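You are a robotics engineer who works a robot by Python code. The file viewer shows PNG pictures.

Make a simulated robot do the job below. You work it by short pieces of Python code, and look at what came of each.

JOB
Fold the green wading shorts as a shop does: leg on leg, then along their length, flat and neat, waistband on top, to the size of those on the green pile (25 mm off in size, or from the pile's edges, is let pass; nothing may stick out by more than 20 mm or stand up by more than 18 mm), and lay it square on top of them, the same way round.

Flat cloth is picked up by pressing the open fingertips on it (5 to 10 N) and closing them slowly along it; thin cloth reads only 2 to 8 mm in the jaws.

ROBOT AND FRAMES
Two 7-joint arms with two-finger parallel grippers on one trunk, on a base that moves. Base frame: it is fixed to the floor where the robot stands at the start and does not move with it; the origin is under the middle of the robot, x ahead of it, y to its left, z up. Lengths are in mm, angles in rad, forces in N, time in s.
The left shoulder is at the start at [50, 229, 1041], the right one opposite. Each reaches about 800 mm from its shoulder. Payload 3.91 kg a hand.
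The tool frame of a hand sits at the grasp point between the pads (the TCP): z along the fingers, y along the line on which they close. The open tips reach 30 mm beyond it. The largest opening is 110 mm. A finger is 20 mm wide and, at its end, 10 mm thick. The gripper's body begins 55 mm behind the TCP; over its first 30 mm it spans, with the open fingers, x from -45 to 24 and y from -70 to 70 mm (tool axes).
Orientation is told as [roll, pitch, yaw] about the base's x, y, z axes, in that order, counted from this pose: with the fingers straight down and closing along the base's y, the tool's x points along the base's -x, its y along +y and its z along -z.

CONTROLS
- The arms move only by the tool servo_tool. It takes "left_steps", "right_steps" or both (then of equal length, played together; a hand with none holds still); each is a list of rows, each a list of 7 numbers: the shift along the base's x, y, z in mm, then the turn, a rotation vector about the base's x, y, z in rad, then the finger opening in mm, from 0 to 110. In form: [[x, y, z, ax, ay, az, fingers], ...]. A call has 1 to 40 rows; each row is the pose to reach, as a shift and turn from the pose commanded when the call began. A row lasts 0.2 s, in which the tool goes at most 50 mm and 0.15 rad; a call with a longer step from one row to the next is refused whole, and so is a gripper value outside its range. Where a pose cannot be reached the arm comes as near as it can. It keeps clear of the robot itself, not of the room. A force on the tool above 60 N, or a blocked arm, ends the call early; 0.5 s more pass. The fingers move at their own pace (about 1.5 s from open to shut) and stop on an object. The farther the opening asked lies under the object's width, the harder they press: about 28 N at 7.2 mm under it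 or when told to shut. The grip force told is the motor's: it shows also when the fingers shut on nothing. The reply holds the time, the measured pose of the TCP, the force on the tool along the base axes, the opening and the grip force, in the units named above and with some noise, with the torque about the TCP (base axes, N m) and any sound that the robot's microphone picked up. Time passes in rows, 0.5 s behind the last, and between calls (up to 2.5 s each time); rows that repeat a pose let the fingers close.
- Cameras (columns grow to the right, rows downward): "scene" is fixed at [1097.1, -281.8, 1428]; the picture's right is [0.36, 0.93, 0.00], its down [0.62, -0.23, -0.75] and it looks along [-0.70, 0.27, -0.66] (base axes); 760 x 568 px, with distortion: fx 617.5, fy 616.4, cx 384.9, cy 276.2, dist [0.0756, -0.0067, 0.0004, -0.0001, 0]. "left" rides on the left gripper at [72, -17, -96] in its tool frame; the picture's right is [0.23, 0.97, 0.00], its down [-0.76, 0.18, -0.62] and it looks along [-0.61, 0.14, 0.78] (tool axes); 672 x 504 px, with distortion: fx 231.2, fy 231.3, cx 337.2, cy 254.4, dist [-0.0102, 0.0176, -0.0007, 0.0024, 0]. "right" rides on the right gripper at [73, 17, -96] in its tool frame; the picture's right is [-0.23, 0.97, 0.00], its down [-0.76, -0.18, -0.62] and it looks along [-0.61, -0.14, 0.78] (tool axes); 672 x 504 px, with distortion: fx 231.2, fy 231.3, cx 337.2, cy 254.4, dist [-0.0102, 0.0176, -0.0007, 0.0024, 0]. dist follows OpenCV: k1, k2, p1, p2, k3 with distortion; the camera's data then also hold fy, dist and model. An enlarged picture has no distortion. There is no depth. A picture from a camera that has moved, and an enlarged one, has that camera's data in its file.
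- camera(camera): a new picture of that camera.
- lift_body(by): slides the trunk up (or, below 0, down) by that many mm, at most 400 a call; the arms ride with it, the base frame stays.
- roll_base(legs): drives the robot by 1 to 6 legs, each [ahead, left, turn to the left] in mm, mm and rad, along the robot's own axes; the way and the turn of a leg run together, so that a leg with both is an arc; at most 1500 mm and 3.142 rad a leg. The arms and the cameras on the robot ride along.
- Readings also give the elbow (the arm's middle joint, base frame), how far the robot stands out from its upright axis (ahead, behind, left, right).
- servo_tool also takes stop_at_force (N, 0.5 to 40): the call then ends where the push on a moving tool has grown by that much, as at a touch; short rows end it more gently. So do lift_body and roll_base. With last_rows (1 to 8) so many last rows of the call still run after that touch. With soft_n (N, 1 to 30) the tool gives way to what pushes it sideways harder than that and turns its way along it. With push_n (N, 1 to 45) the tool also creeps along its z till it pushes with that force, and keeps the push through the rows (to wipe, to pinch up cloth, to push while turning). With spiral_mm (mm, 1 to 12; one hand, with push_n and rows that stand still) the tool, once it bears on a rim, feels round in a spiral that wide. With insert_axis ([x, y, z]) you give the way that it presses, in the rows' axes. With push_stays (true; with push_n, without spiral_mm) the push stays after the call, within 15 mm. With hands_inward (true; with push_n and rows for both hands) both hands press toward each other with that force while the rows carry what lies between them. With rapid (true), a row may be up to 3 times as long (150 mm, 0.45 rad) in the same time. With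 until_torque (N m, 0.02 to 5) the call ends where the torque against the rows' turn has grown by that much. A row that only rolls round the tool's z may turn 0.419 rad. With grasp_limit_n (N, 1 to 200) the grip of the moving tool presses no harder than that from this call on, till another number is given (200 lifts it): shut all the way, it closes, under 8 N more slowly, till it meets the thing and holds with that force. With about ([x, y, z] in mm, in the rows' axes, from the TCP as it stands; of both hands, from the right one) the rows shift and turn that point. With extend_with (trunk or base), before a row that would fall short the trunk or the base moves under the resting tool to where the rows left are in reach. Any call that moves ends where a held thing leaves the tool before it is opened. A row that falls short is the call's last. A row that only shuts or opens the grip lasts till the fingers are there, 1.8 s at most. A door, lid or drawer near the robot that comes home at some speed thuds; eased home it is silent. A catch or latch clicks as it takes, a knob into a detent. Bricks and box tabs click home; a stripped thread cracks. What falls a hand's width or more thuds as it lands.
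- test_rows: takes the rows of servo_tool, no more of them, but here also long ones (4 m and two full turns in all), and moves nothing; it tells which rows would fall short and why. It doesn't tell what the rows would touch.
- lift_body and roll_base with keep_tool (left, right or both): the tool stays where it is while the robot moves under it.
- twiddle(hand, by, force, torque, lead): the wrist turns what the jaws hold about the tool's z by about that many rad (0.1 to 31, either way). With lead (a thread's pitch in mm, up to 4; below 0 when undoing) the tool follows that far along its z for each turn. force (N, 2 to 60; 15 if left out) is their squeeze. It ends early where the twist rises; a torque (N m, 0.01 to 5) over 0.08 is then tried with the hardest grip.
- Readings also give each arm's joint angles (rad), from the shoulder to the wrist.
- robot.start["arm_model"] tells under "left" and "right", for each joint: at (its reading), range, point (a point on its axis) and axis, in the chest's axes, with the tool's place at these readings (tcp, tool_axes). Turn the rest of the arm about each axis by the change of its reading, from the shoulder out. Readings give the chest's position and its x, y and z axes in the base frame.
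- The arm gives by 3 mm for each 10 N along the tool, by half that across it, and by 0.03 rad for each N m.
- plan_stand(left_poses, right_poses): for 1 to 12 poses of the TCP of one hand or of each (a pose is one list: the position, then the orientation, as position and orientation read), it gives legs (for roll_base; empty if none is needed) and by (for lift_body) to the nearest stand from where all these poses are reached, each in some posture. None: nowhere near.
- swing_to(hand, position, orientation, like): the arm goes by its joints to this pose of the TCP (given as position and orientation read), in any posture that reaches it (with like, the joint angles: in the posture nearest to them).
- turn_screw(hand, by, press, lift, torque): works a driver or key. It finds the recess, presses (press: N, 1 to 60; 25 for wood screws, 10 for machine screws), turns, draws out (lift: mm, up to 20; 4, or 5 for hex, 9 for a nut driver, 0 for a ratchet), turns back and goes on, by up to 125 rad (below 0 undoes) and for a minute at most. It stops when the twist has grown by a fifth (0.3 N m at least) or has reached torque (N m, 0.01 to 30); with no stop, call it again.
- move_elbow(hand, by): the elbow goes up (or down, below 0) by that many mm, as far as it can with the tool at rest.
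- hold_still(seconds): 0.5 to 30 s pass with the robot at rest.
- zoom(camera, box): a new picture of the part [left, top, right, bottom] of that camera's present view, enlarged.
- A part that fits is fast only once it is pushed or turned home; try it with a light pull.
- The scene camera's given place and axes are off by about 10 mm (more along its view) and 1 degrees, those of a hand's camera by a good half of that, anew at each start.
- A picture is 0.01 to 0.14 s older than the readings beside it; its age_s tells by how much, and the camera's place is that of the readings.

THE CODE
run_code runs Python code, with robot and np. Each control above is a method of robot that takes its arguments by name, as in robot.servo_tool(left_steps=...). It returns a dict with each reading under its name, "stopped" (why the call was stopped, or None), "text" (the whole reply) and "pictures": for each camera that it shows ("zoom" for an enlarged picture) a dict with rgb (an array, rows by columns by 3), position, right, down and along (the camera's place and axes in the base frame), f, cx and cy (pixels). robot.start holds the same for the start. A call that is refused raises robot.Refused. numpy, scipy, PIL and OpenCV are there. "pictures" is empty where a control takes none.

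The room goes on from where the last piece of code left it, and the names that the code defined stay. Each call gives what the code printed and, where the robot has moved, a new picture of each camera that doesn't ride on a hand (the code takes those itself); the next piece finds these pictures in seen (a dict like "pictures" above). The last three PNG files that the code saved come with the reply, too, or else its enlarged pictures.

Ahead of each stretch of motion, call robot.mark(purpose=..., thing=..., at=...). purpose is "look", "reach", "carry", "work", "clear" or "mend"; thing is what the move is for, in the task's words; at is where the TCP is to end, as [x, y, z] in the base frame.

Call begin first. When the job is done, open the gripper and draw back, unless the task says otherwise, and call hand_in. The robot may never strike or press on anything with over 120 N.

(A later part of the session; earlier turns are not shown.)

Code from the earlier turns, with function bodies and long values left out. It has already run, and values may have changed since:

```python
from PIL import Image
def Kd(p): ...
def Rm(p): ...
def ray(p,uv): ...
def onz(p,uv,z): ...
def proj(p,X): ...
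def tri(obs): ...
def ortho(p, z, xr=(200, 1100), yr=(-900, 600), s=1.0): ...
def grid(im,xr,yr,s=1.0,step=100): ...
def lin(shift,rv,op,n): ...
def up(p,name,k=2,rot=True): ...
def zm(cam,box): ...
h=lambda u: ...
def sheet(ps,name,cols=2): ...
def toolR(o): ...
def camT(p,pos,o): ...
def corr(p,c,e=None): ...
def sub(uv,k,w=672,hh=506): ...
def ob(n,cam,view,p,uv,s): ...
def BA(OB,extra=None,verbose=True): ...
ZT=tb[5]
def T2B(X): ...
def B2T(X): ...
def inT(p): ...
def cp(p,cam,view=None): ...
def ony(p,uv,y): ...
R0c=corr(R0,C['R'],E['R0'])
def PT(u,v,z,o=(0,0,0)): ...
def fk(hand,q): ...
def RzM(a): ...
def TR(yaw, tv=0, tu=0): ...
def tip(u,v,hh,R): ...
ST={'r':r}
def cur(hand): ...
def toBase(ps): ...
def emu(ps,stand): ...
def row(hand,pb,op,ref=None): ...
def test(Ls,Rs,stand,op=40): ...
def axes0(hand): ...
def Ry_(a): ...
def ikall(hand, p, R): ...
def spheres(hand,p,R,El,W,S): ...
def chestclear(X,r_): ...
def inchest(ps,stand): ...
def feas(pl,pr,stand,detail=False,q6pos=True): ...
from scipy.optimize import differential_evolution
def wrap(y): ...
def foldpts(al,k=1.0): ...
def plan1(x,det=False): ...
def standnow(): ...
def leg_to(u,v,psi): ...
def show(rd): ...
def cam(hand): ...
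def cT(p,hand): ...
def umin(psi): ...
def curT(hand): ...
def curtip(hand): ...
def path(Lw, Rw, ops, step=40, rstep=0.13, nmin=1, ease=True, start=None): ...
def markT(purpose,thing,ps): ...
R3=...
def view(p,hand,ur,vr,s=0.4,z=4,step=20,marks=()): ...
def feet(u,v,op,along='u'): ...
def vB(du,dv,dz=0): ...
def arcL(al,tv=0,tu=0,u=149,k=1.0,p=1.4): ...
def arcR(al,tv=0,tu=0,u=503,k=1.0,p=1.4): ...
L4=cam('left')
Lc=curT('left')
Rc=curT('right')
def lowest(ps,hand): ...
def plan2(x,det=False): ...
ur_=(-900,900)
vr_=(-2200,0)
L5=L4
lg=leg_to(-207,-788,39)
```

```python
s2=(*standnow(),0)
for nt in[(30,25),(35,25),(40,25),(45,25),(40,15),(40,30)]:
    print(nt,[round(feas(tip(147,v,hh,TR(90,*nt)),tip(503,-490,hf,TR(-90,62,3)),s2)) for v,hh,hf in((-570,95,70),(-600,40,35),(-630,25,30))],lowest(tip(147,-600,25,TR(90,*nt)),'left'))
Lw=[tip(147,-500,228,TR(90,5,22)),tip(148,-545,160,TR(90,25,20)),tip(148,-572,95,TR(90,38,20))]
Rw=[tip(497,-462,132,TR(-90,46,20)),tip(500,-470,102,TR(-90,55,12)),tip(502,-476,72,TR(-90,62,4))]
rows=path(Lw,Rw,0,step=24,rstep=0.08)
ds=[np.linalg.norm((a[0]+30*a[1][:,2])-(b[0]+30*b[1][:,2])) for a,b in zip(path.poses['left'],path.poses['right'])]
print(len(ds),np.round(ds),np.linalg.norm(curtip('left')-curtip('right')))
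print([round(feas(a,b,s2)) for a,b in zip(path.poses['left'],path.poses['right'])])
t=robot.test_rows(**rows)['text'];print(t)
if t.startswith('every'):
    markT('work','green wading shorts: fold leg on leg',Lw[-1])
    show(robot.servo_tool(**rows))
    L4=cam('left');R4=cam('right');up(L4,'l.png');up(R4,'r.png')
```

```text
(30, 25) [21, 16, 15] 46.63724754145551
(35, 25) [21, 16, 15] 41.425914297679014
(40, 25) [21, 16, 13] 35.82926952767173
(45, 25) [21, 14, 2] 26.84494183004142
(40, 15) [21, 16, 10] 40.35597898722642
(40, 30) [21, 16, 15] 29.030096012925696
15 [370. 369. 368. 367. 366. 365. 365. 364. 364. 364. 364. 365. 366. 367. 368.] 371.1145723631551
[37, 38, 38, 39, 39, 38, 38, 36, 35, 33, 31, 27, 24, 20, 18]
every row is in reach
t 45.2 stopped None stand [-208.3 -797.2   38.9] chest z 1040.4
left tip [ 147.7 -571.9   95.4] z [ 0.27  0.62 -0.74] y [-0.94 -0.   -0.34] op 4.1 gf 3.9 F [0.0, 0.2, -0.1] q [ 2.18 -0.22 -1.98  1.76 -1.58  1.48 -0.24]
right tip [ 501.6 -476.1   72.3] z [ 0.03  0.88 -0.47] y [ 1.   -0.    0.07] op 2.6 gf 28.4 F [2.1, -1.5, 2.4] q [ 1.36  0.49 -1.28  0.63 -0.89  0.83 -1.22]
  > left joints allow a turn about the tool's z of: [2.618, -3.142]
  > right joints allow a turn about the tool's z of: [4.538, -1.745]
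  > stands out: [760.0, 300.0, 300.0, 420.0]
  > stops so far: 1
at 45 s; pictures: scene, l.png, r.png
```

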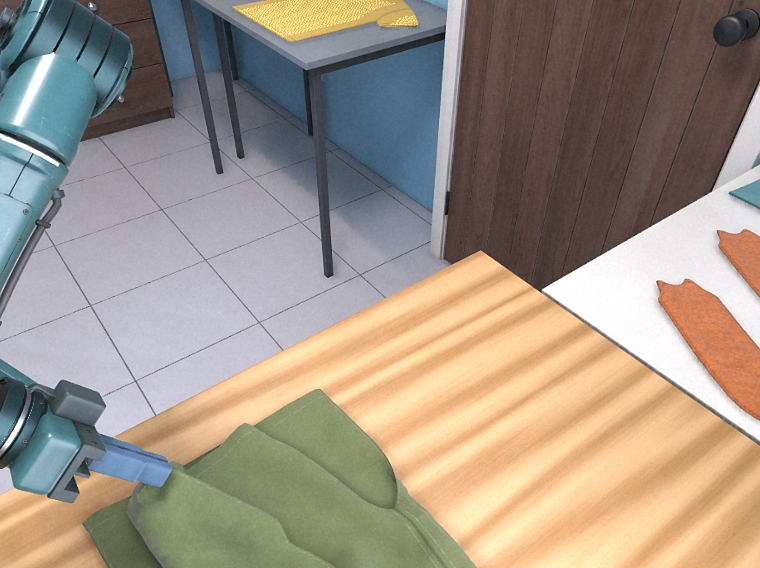

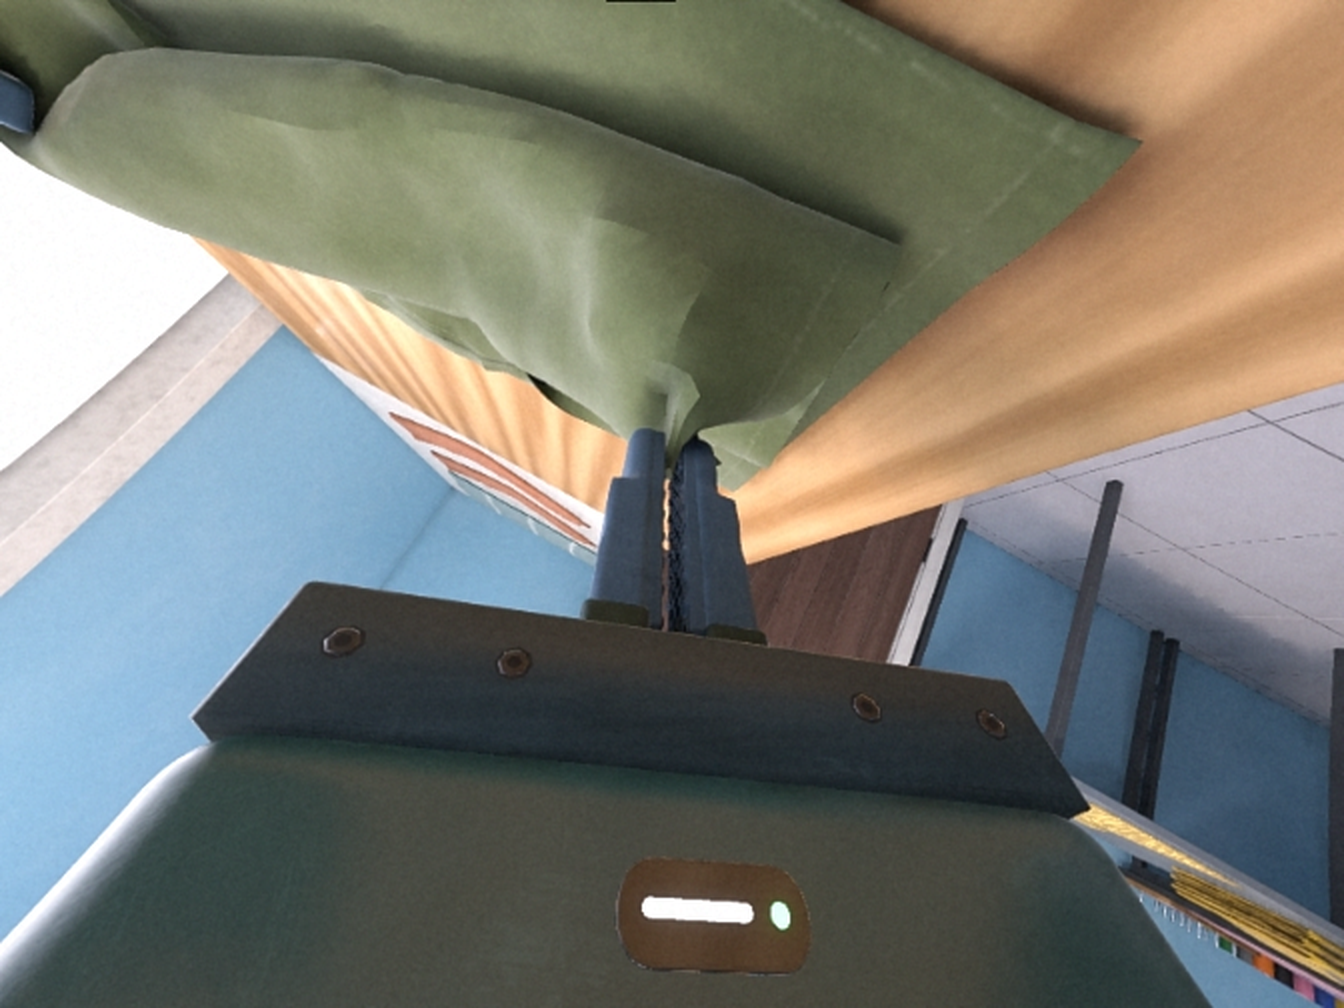

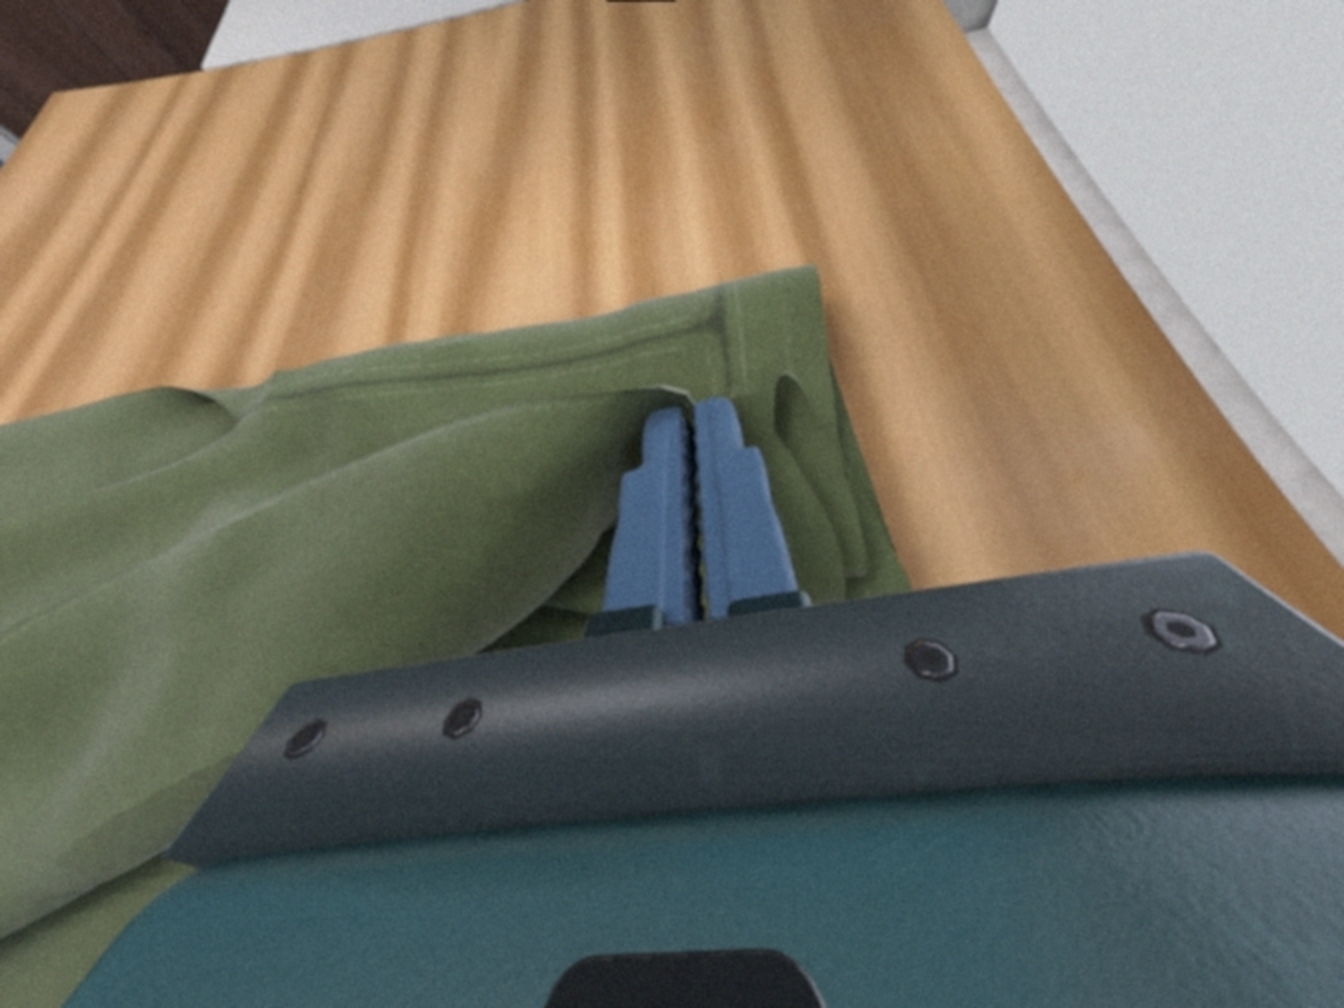

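```python
S6=cam('scene');L6=L4;R6=R4
ZS6=zm('scene',[70,370,490,568]);up(ZS6,'b.png')
ur=(50,650);vr=(-700,-280)
a=view(S6,'scene',ur,vr,s=0.6,z=14,step=50);b=view(R6,'right',ur,vr,s=0.6,z=20,step=50)
Image.fromarray(np.hstack([a,b])).save('a.png')
ZR6=zm('right',[90,110,480,350]);up(ZR6,'c.png')
```

```text
at 45 s; pictures: b.png, a.png, c.png
```

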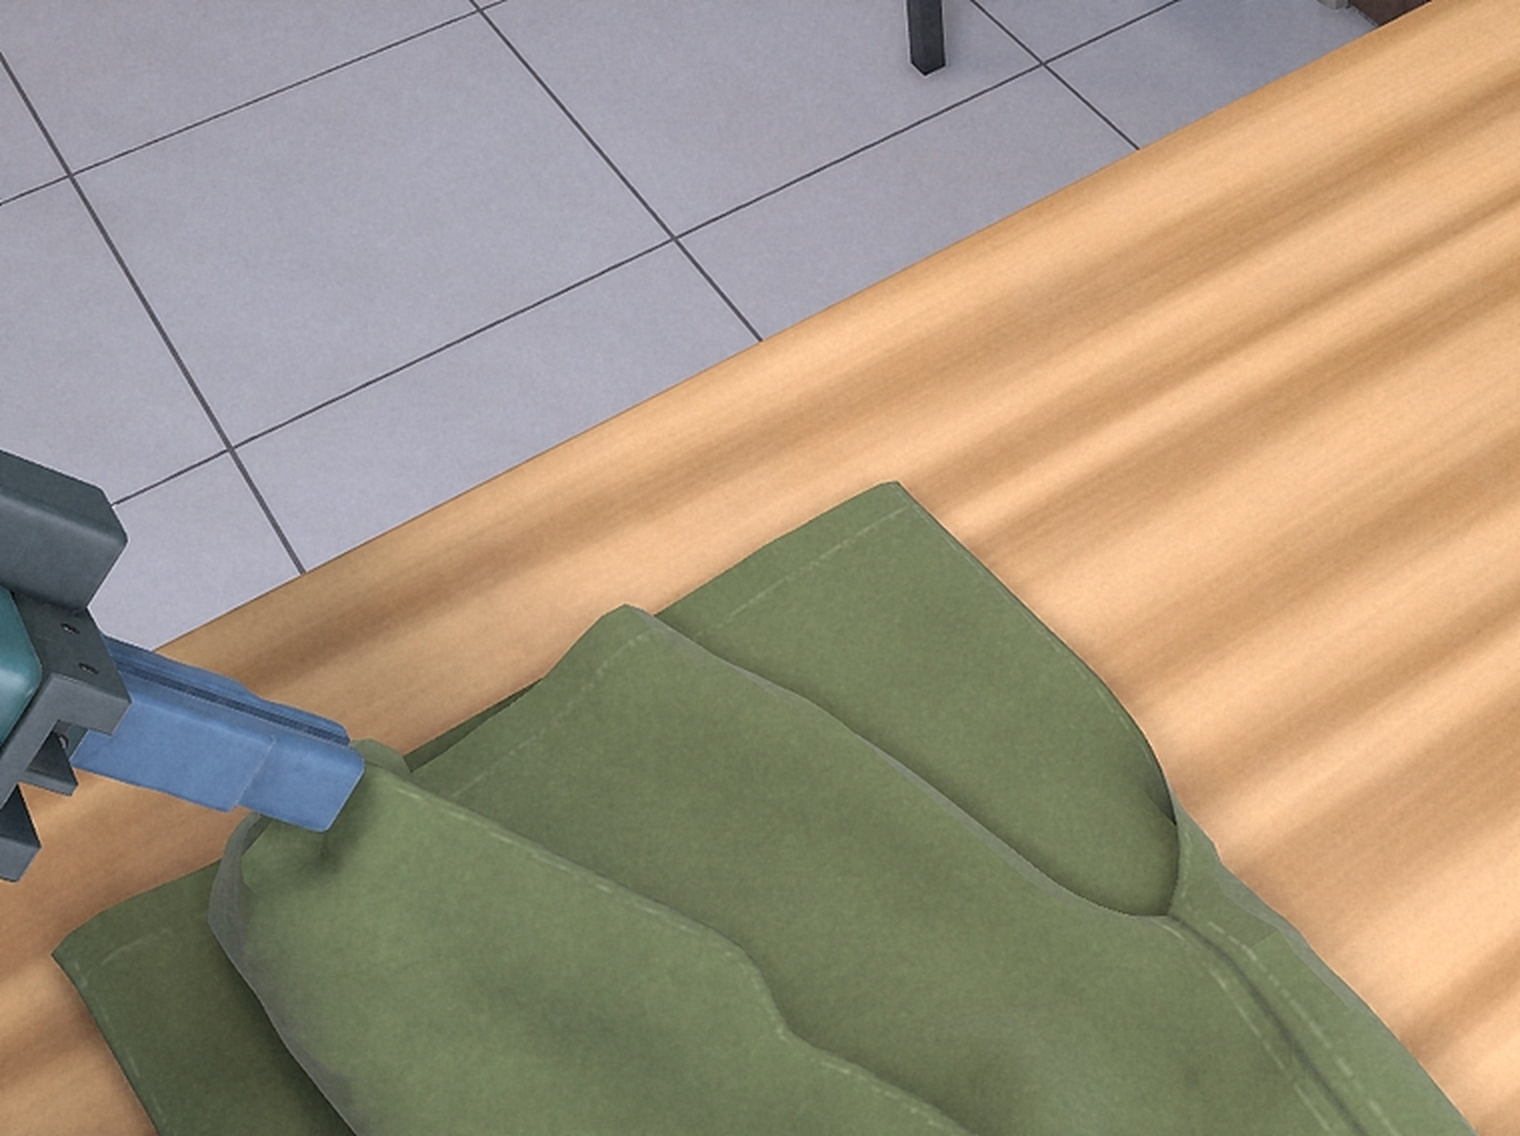

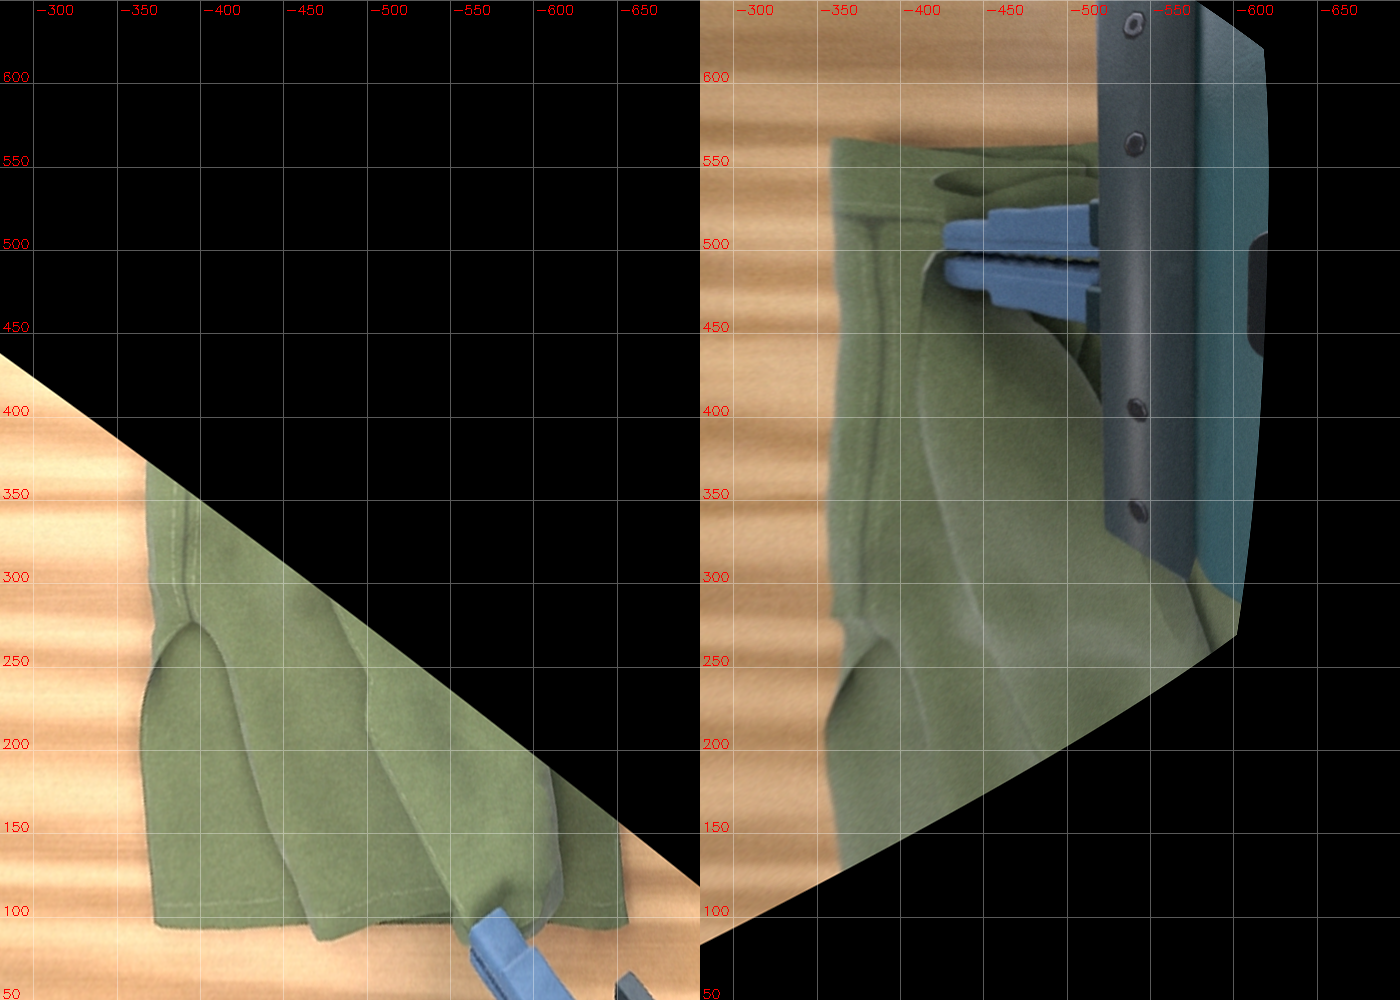

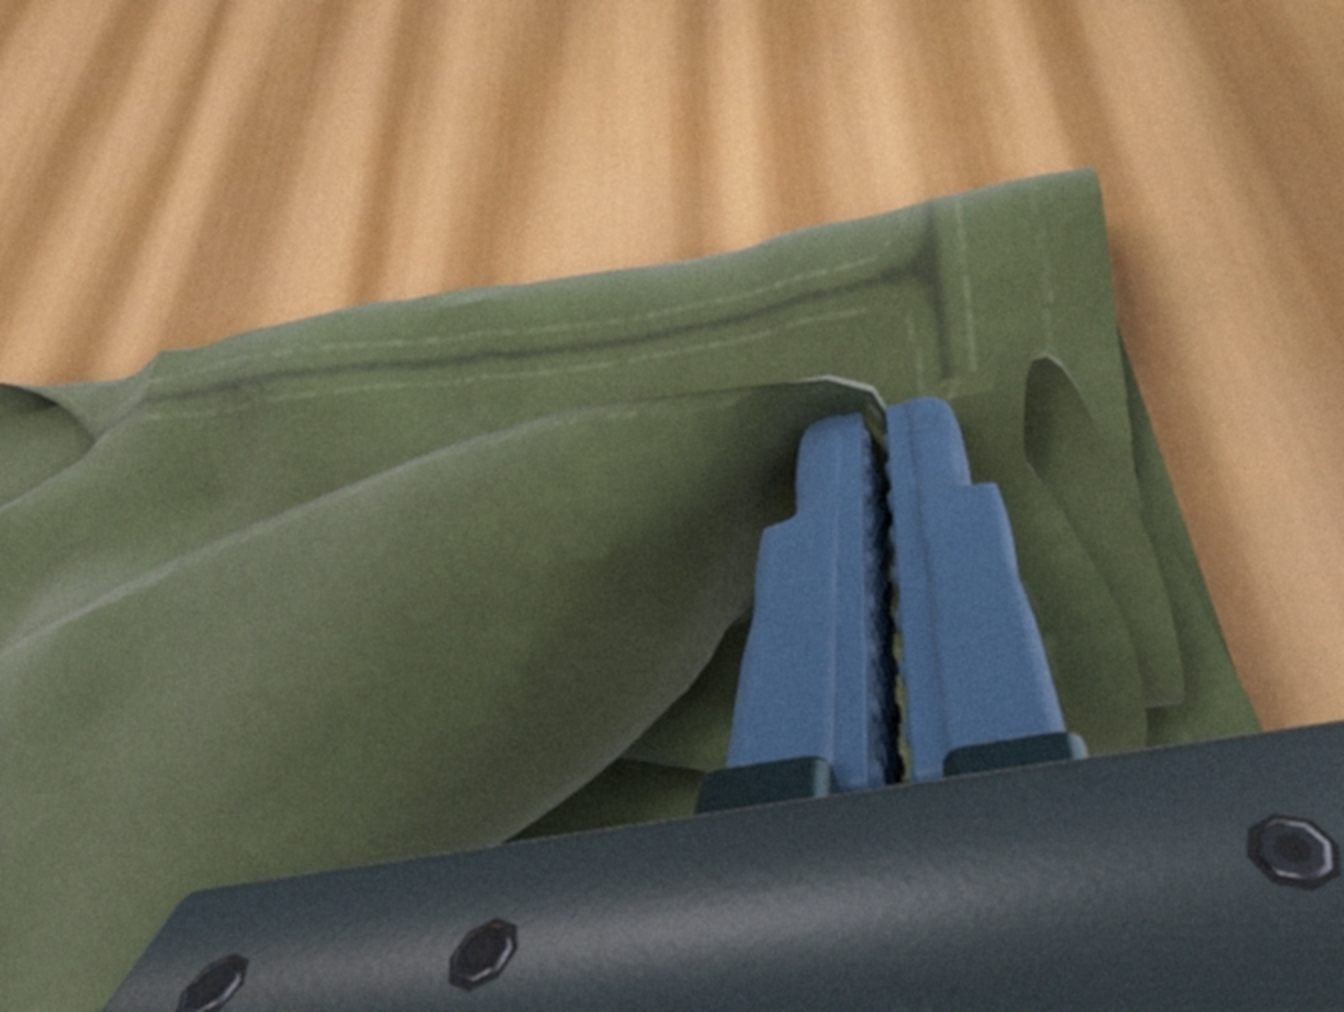

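```python
s2=(*standnow(),0)
def wristlow(ps):
    W=ps[0]-190*ps[1][:,2]; top=30 if (W[1]<-620 and W[0]>250) else 8
    return W[2]-55-ZT-top
def best(vn,hn,vf,hf,target=12):
    def f(y):
        Le=tip(149,vn,hn,TR(90,y[0],y[1]));Re=tip(503,vf,hf,TR(-90,y[2],y[3]))
        m=min(feas(Le,Re,s2),min(lowest(Le,'left'),lowest(Re,'right'),wristlow(Re),wristlow(Le))+3)
        return -min(0,m-target)*5-y[0]-y[2]+0.15*abs(y[1])+0.15*abs(y[3])
    so=differential_evolution(f,[(0,85),(-30,60),(30,88),(-20,70)],maxiter=30,popsize=8,seed=1,polish=False)
    y=so.x;Le=tip(149,vn,hn,TR(90,y[0],y[1]));Re=tip(503,vf,hf,TR(-90,y[2],y[3]))
    print((vn,hn,vf,hf),y.round(0),feas(Le,Re,s2,True),round(lowest(Le,'left')),round(lowest(Re,'right')))
for a in[(-350,285,-395,135),(-450,185,-420,110),(-520,115,-440,85),(-555,80,-440,85),(-575,55,-450,60)]: best(*a)
```

```text
(-350, 285, -395, 135) [85. -0. 76. 48.] (12, {'L': 22, 'R': 12, 'gap': 186, 'DL': 466, 'DR': 598, 'qL': array([ 2.33, -0.12, -2.3 ,  1.54, -1.9 ,  1.84, -0.97]), 'qR': array([ 1.38,  0.34, -1.35,  0.55, -0.45,  0.51, -2.25])}) 194 66
(-450, 185, -420, 110) [71. 12. 80. 44.] (12, {'L': 13, 'R': 12, 'gap': 121, 'DL': 453, 'DR': 598, 'qL': array([ 2.14, -0.2 , -2.09,  1.6 , -1.81,  1.94, -0.55]), 'qR': array([ 1.33,  0.39, -1.37,  0.55, -0.25,  0.61, -2.39])}) 125 38
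(-520, 115, -440, 85) [59. 15. 81. 40.] (12, {'L': 13, 'R': 12, 'gap': 81, 'DL': 451, 'DR': 598, 'qL': array([ 1.96, -0.25, -1.96,  1.62, -1.82,  1.94, -0.37]), 'qR': array([ 1.29,  0.42, -1.39,  0.55, -0.15,  0.67, -2.42])}) 84 13
(-555, 80, -440, 85) [56. 30. 80. 35.] (12, {'L': 12, 'R': 12, 'gap': 63, 'DL': 432, 'DR': 598, 'qL': array([ 1.88, -0.3 , -1.97,  1.7 , -1.95,  1.93, -0.03]), 'qR': array([ 1.3 ,  0.43, -1.39,  0.55, -0.18,  0.67, -2.3 ])}) 56 17
(-575, 55, -450, 60) [49.  8. 75. 19.] (12, {'L': 12, 'R': 12, 'gap': 48, 'DL': 470, 'DR': 598, 'qL': array([ 1.76, -0.32, -1.88,  1.52, -1.84,  1.95, -0.42]), 'qR': array([ 1.26,  0.43, -1.25,  0.55, -0.51,  0.7 , -1.85])}) 49 11
at 45 s; pictures: none, as the robot has not moved
```

```python
def TRy(yaw,tv,tu,yz): return RzM(np.radians(yz))@TR(yaw,tv,tu)
Lw=[tip(150,-515,170,TR(90,52,14)),tip(153,-435,240,TR(90,63,8)),tip(156,-350,283,TR(90,70,0))]
Rw=[tip(502,-447,108,TRy(-90,68,3,-9)),tip(502,-417,142,TRy(-90,72,0,-17)),tip(502,-395,163,TRy(-90,74,0,-22))]
def chk(rows):
    Pp=path.poses
    ds=[np.linalg.norm((a[0]+30*a[1][:,2])-(b[0]+30*b[1][:,2])) for a,b in zip(Pp['left'],Pp['right'])]
    print(len(ds),'dist',np.round(ds),np.linalg.norm(curtip('left')-curtip('right')).round())
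    print('feas',[round(feas(a,b,(*standnow(),ST['r']['chest position'][2]-1040.7))) for a,b in zip(Pp['left'],Pp['right'])])
    print('low',round(min(lowest(a,'left') for a in Pp['left'])),round(min(lowest(a,'right') for a in Pp['right'])))
    t=robot.test_rows(**rows)['text'];print(t);return t.startswith('every')
rows=path(Lw,Rw,0,step=26,rstep=0.08)
if chk(rows):
    markT('mend','green wading shorts: lift the overshot leg back',Lw[-1])
    show(robot.servo_tool(**rows))
    L4=cam('left');R4=cam('right');up(L4,'l.png');up(R4,'r.png')
```

```text
12 dist [367. 365. 364. 364. 363. 363. 363. 363. 364. 365. 367. 369.] 367.0
feas [21, 25, 27, 21, 23, 25, 24, 22, 24, 27, 30, 32]
low 121 64
every row is in reach
t 48.1 stopped None stand [-208.3 -797.2   38.9] chest z 1041.1
left tip [ 156.6 -349.9  283. ] z [ 0.    0.94 -0.34] y [-1.  0. -0.] op 4.1 gf 4.0 F [0.3, 0.4, -1.0] q [ 2.38 -0.08 -2.26  1.45 -1.7   1.71 -1.08]
right tip [ 501.8 -394.8  163. ] z [ 0.36  0.89 -0.28] y [ 0.93 -0.38  0.  ] op 2.6 gf 28.0 F [1.9, -2.1, 1.5] q [ 1.57  0.43 -1.66  0.86 -1.13  0.22 -0.4 ]
  > left joints allow a turn about the tool's z of: [1.92, -4.189]
  > right joints allow a turn about the tool's z of: [5.061, -2.618]
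  > stands out: [810.0, 300.0, 300.0, 400.0]
  > stops so far: 1
at 49 s; pictures: scene, l.png, r.png
```

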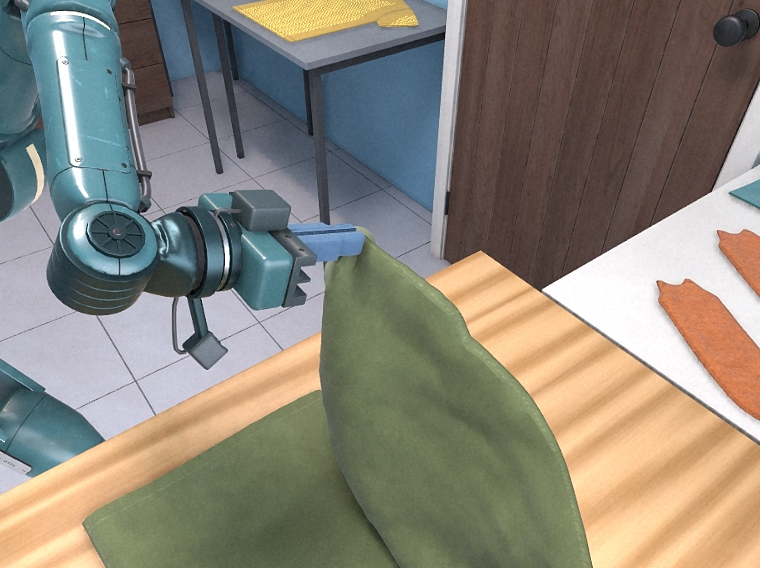

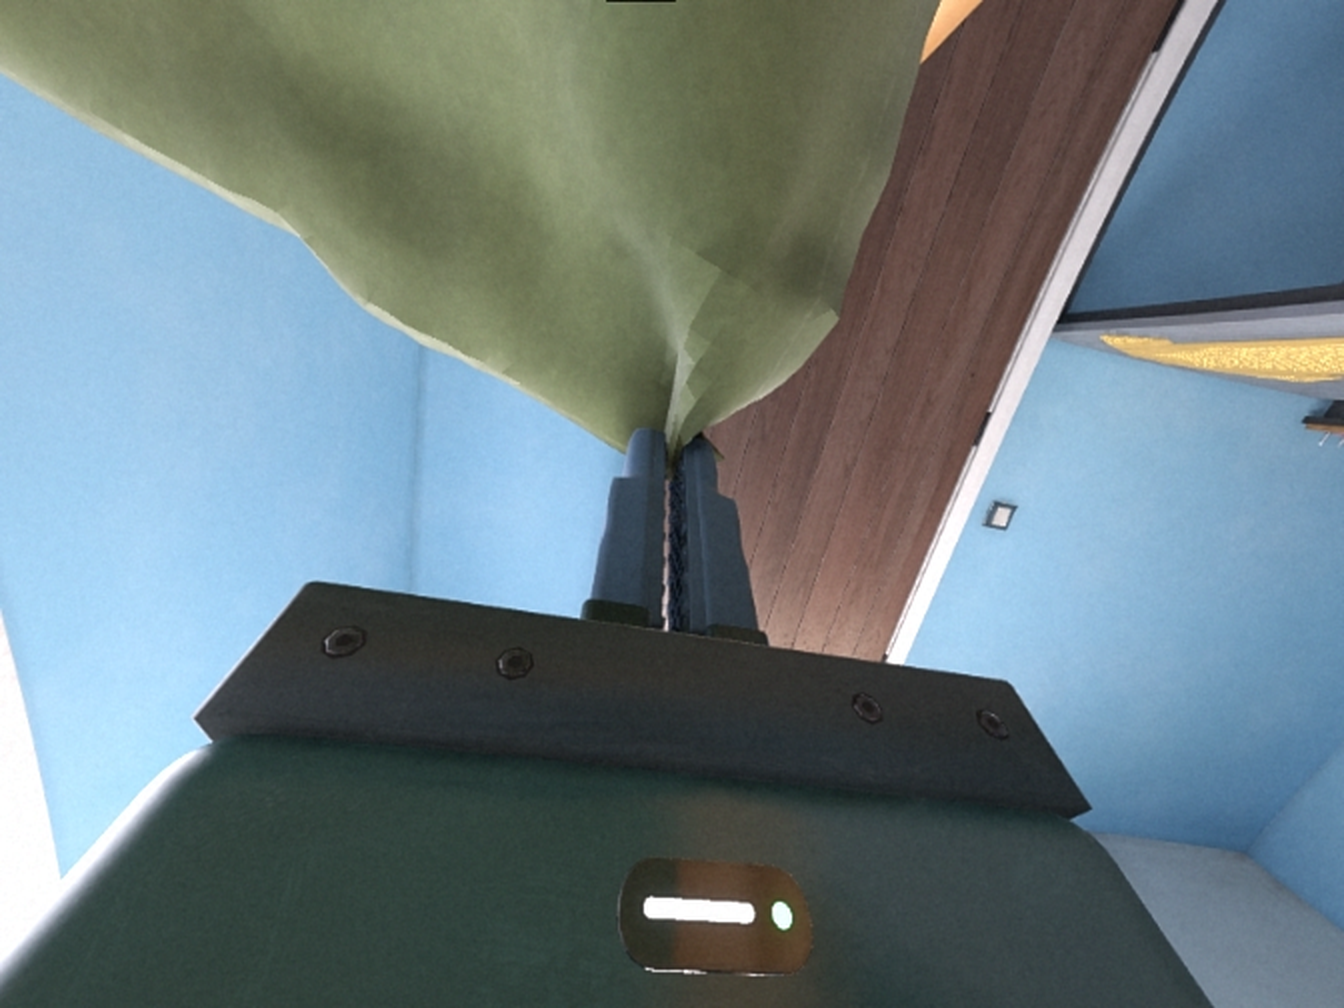

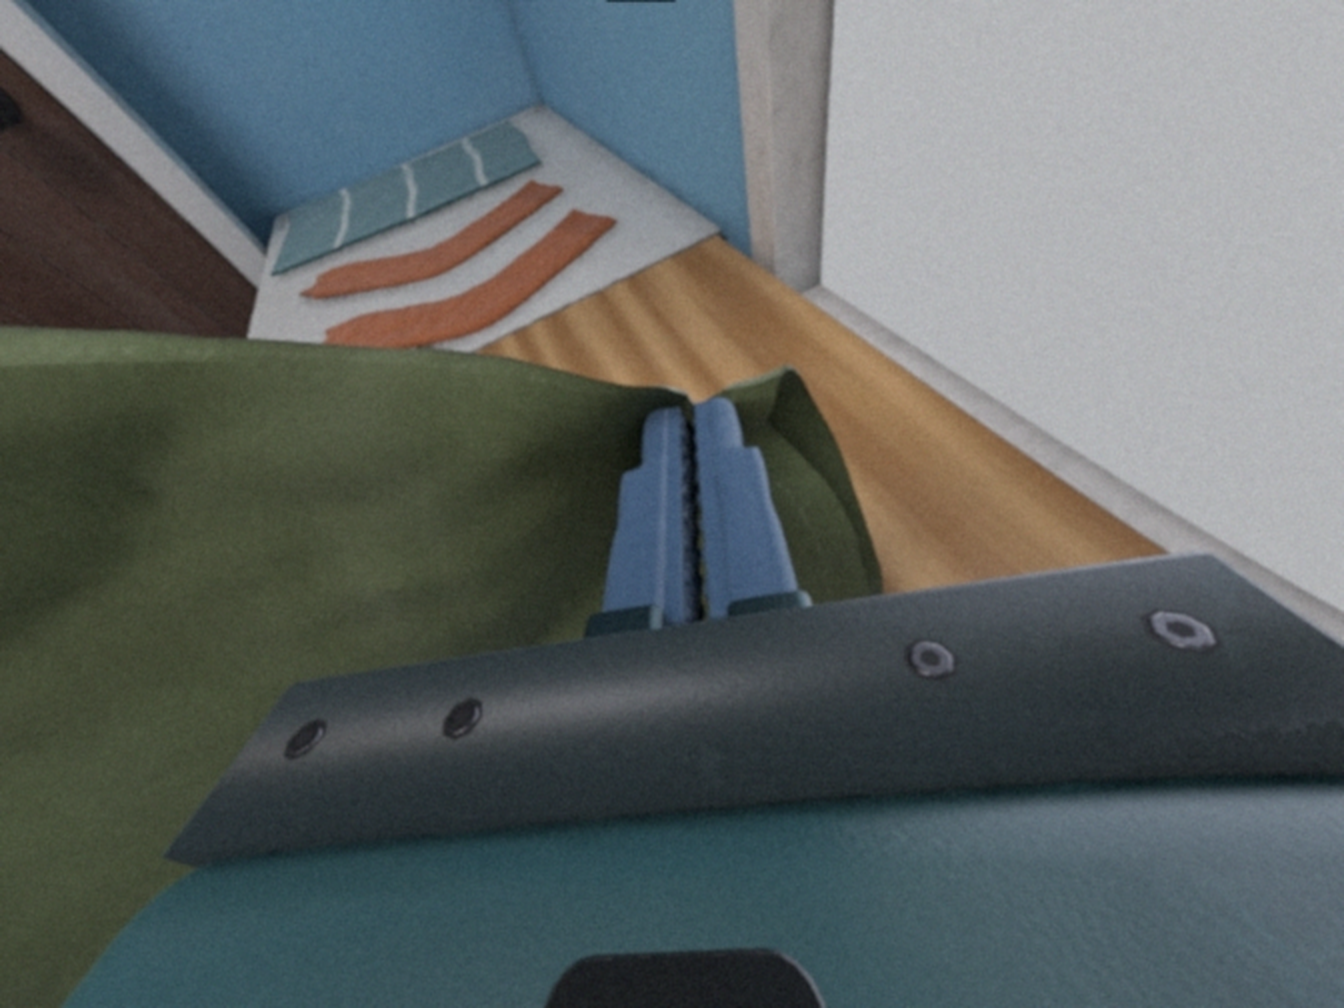

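```python
Lw=[tip(154,-385,258,TR(90,70,2)),tip(152,-430,208,TR(90,67,7)),tip(151,-475,160,TR(90,63,12))]
Rw=[tip(502,-398,150,TRy(-90,75,0,-21)),tip(502,-406,130,TRy(-90,76,0,-19)),tip(502,-416,110,TRy(-90,77,0,-17))]
rows=path(Lw,Rw,0,step=22,rstep=0.08)
if chk(rows):
    markT('work','green wading shorts: fold leg on leg',Lw[-1])
    show(robot.servo_tool(**rows))
    L4=cam('left');R4=cam('right');S4=cam('scene');sheet([L4,R4],'l.png')
    ZS6=zm('scene',[150,350,520,568]);up(ZS6,'b.png')
```

```text
9 dist [367. 365. 364. 362. 360. 359. 359. 359. 359.] 368.0
feas [30, 28, 26, 24, 23, 21, 19, 17, 15]
low 119 77
every row is in reach
t 52.9 stopped None stand [-208.3 -797.2   38.9] chest z 1040.7
left tip [ 150.2 -475.7  159.6] z [ 0.09  0.89 -0.45] y [-0.98  0.   -0.2 ] op 4.1 gf 3.9 F [0.1, 0.7, -0.4] q [ 2.25 -0.27 -2.15  1.61 -1.6   1.73 -0.5 ]
right tip [ 502.1 -416.2  109.5] z [ 0.29  0.93 -0.22] y [ 0.96 -0.29  0.  ] op 2.6 gf 28.1 F [2.2, -2.4, 2.1] q [ 1.28  0.46 -1.24  0.84 -1.    0.32 -0.92]
  > left joints allow a turn about the tool's z of: [2.443, -3.491]
  > right joints allow a turn about the tool's z of: [5.061, -2.094]
  > stands out: [800.0, 300.0, 300.0, 420.0]
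  > stops so far: 1
at 53 s; pictures: scene, l.png, b.png
```

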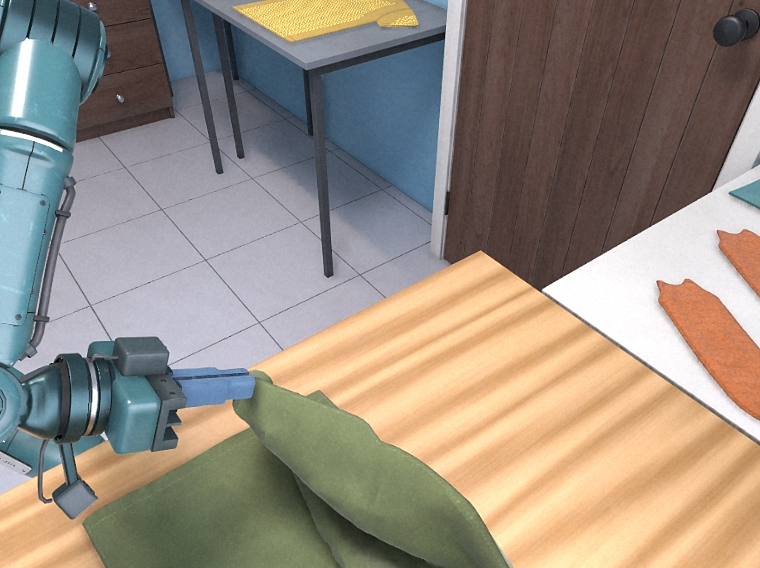

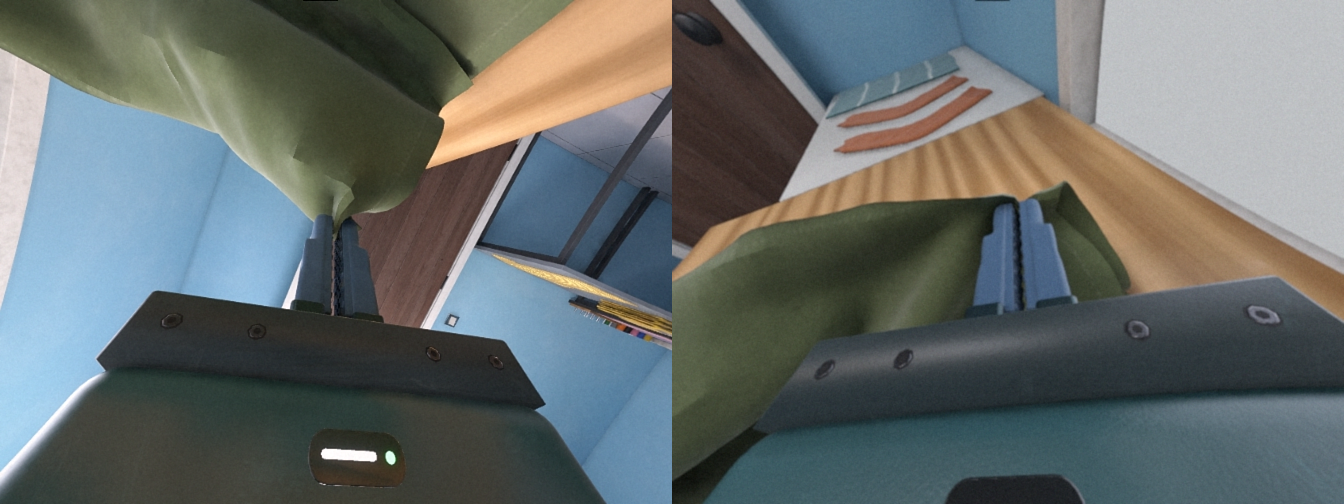

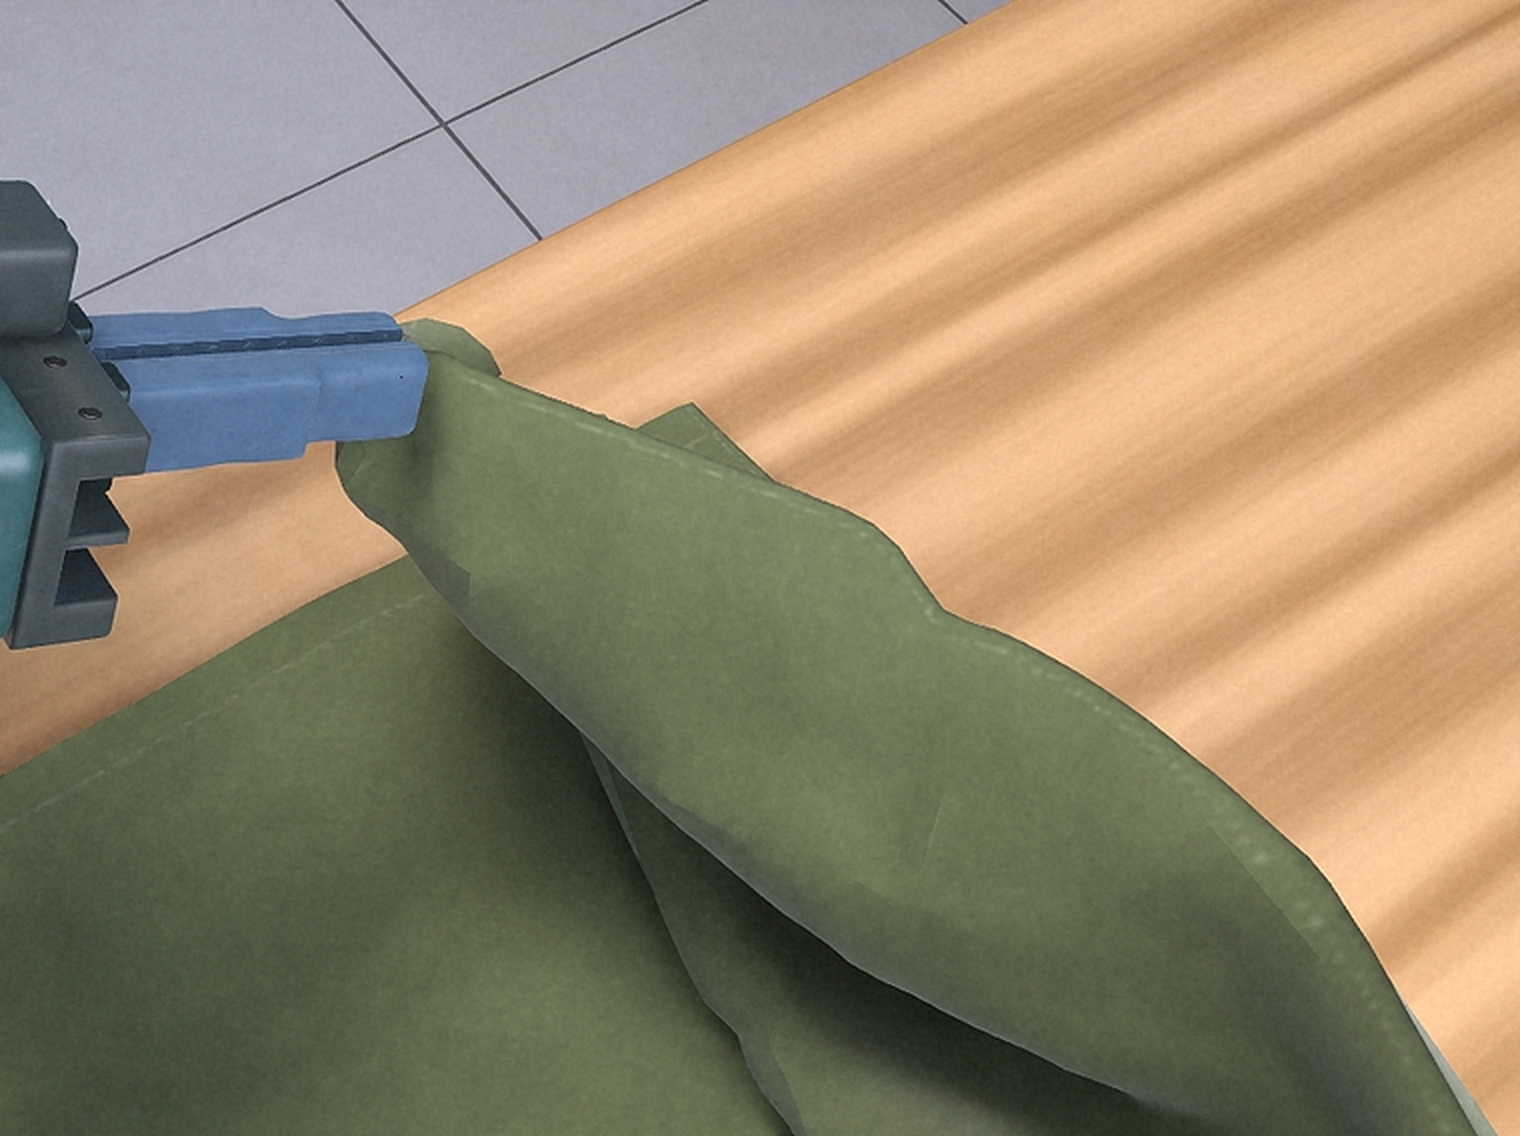

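```python
up(zm('left',[300,0,520,165]),'a.png')
up(zm('left',[0,0,400,250]),'b.png')
up(zm('right',[0,160,480,460]),'c.png')
Zs=cT(ZS6,'scene')
print((onz(Zs,[h(x) for x in[(582,738),(705,1000),(795,1134),(693,404),(605,415)]],ZT+16)).round(0))
print((onz(cT(L4,'left'),[(473,82),(446,45),(410,10)],ZT+12)).round(0))
```

```text
[[ 178. -459.  810.]
 [ 259. -472.  810.]
 [ 300. -473.  810.]
 [ 100. -374.  810.]
 [  87. -398.  810.]]
[[  87. -429.  806.]
 [ 123. -444.  806.]
 [ 156. -451.  806.]]
at 53 s; pictures: a.png, b.png, c.png
```

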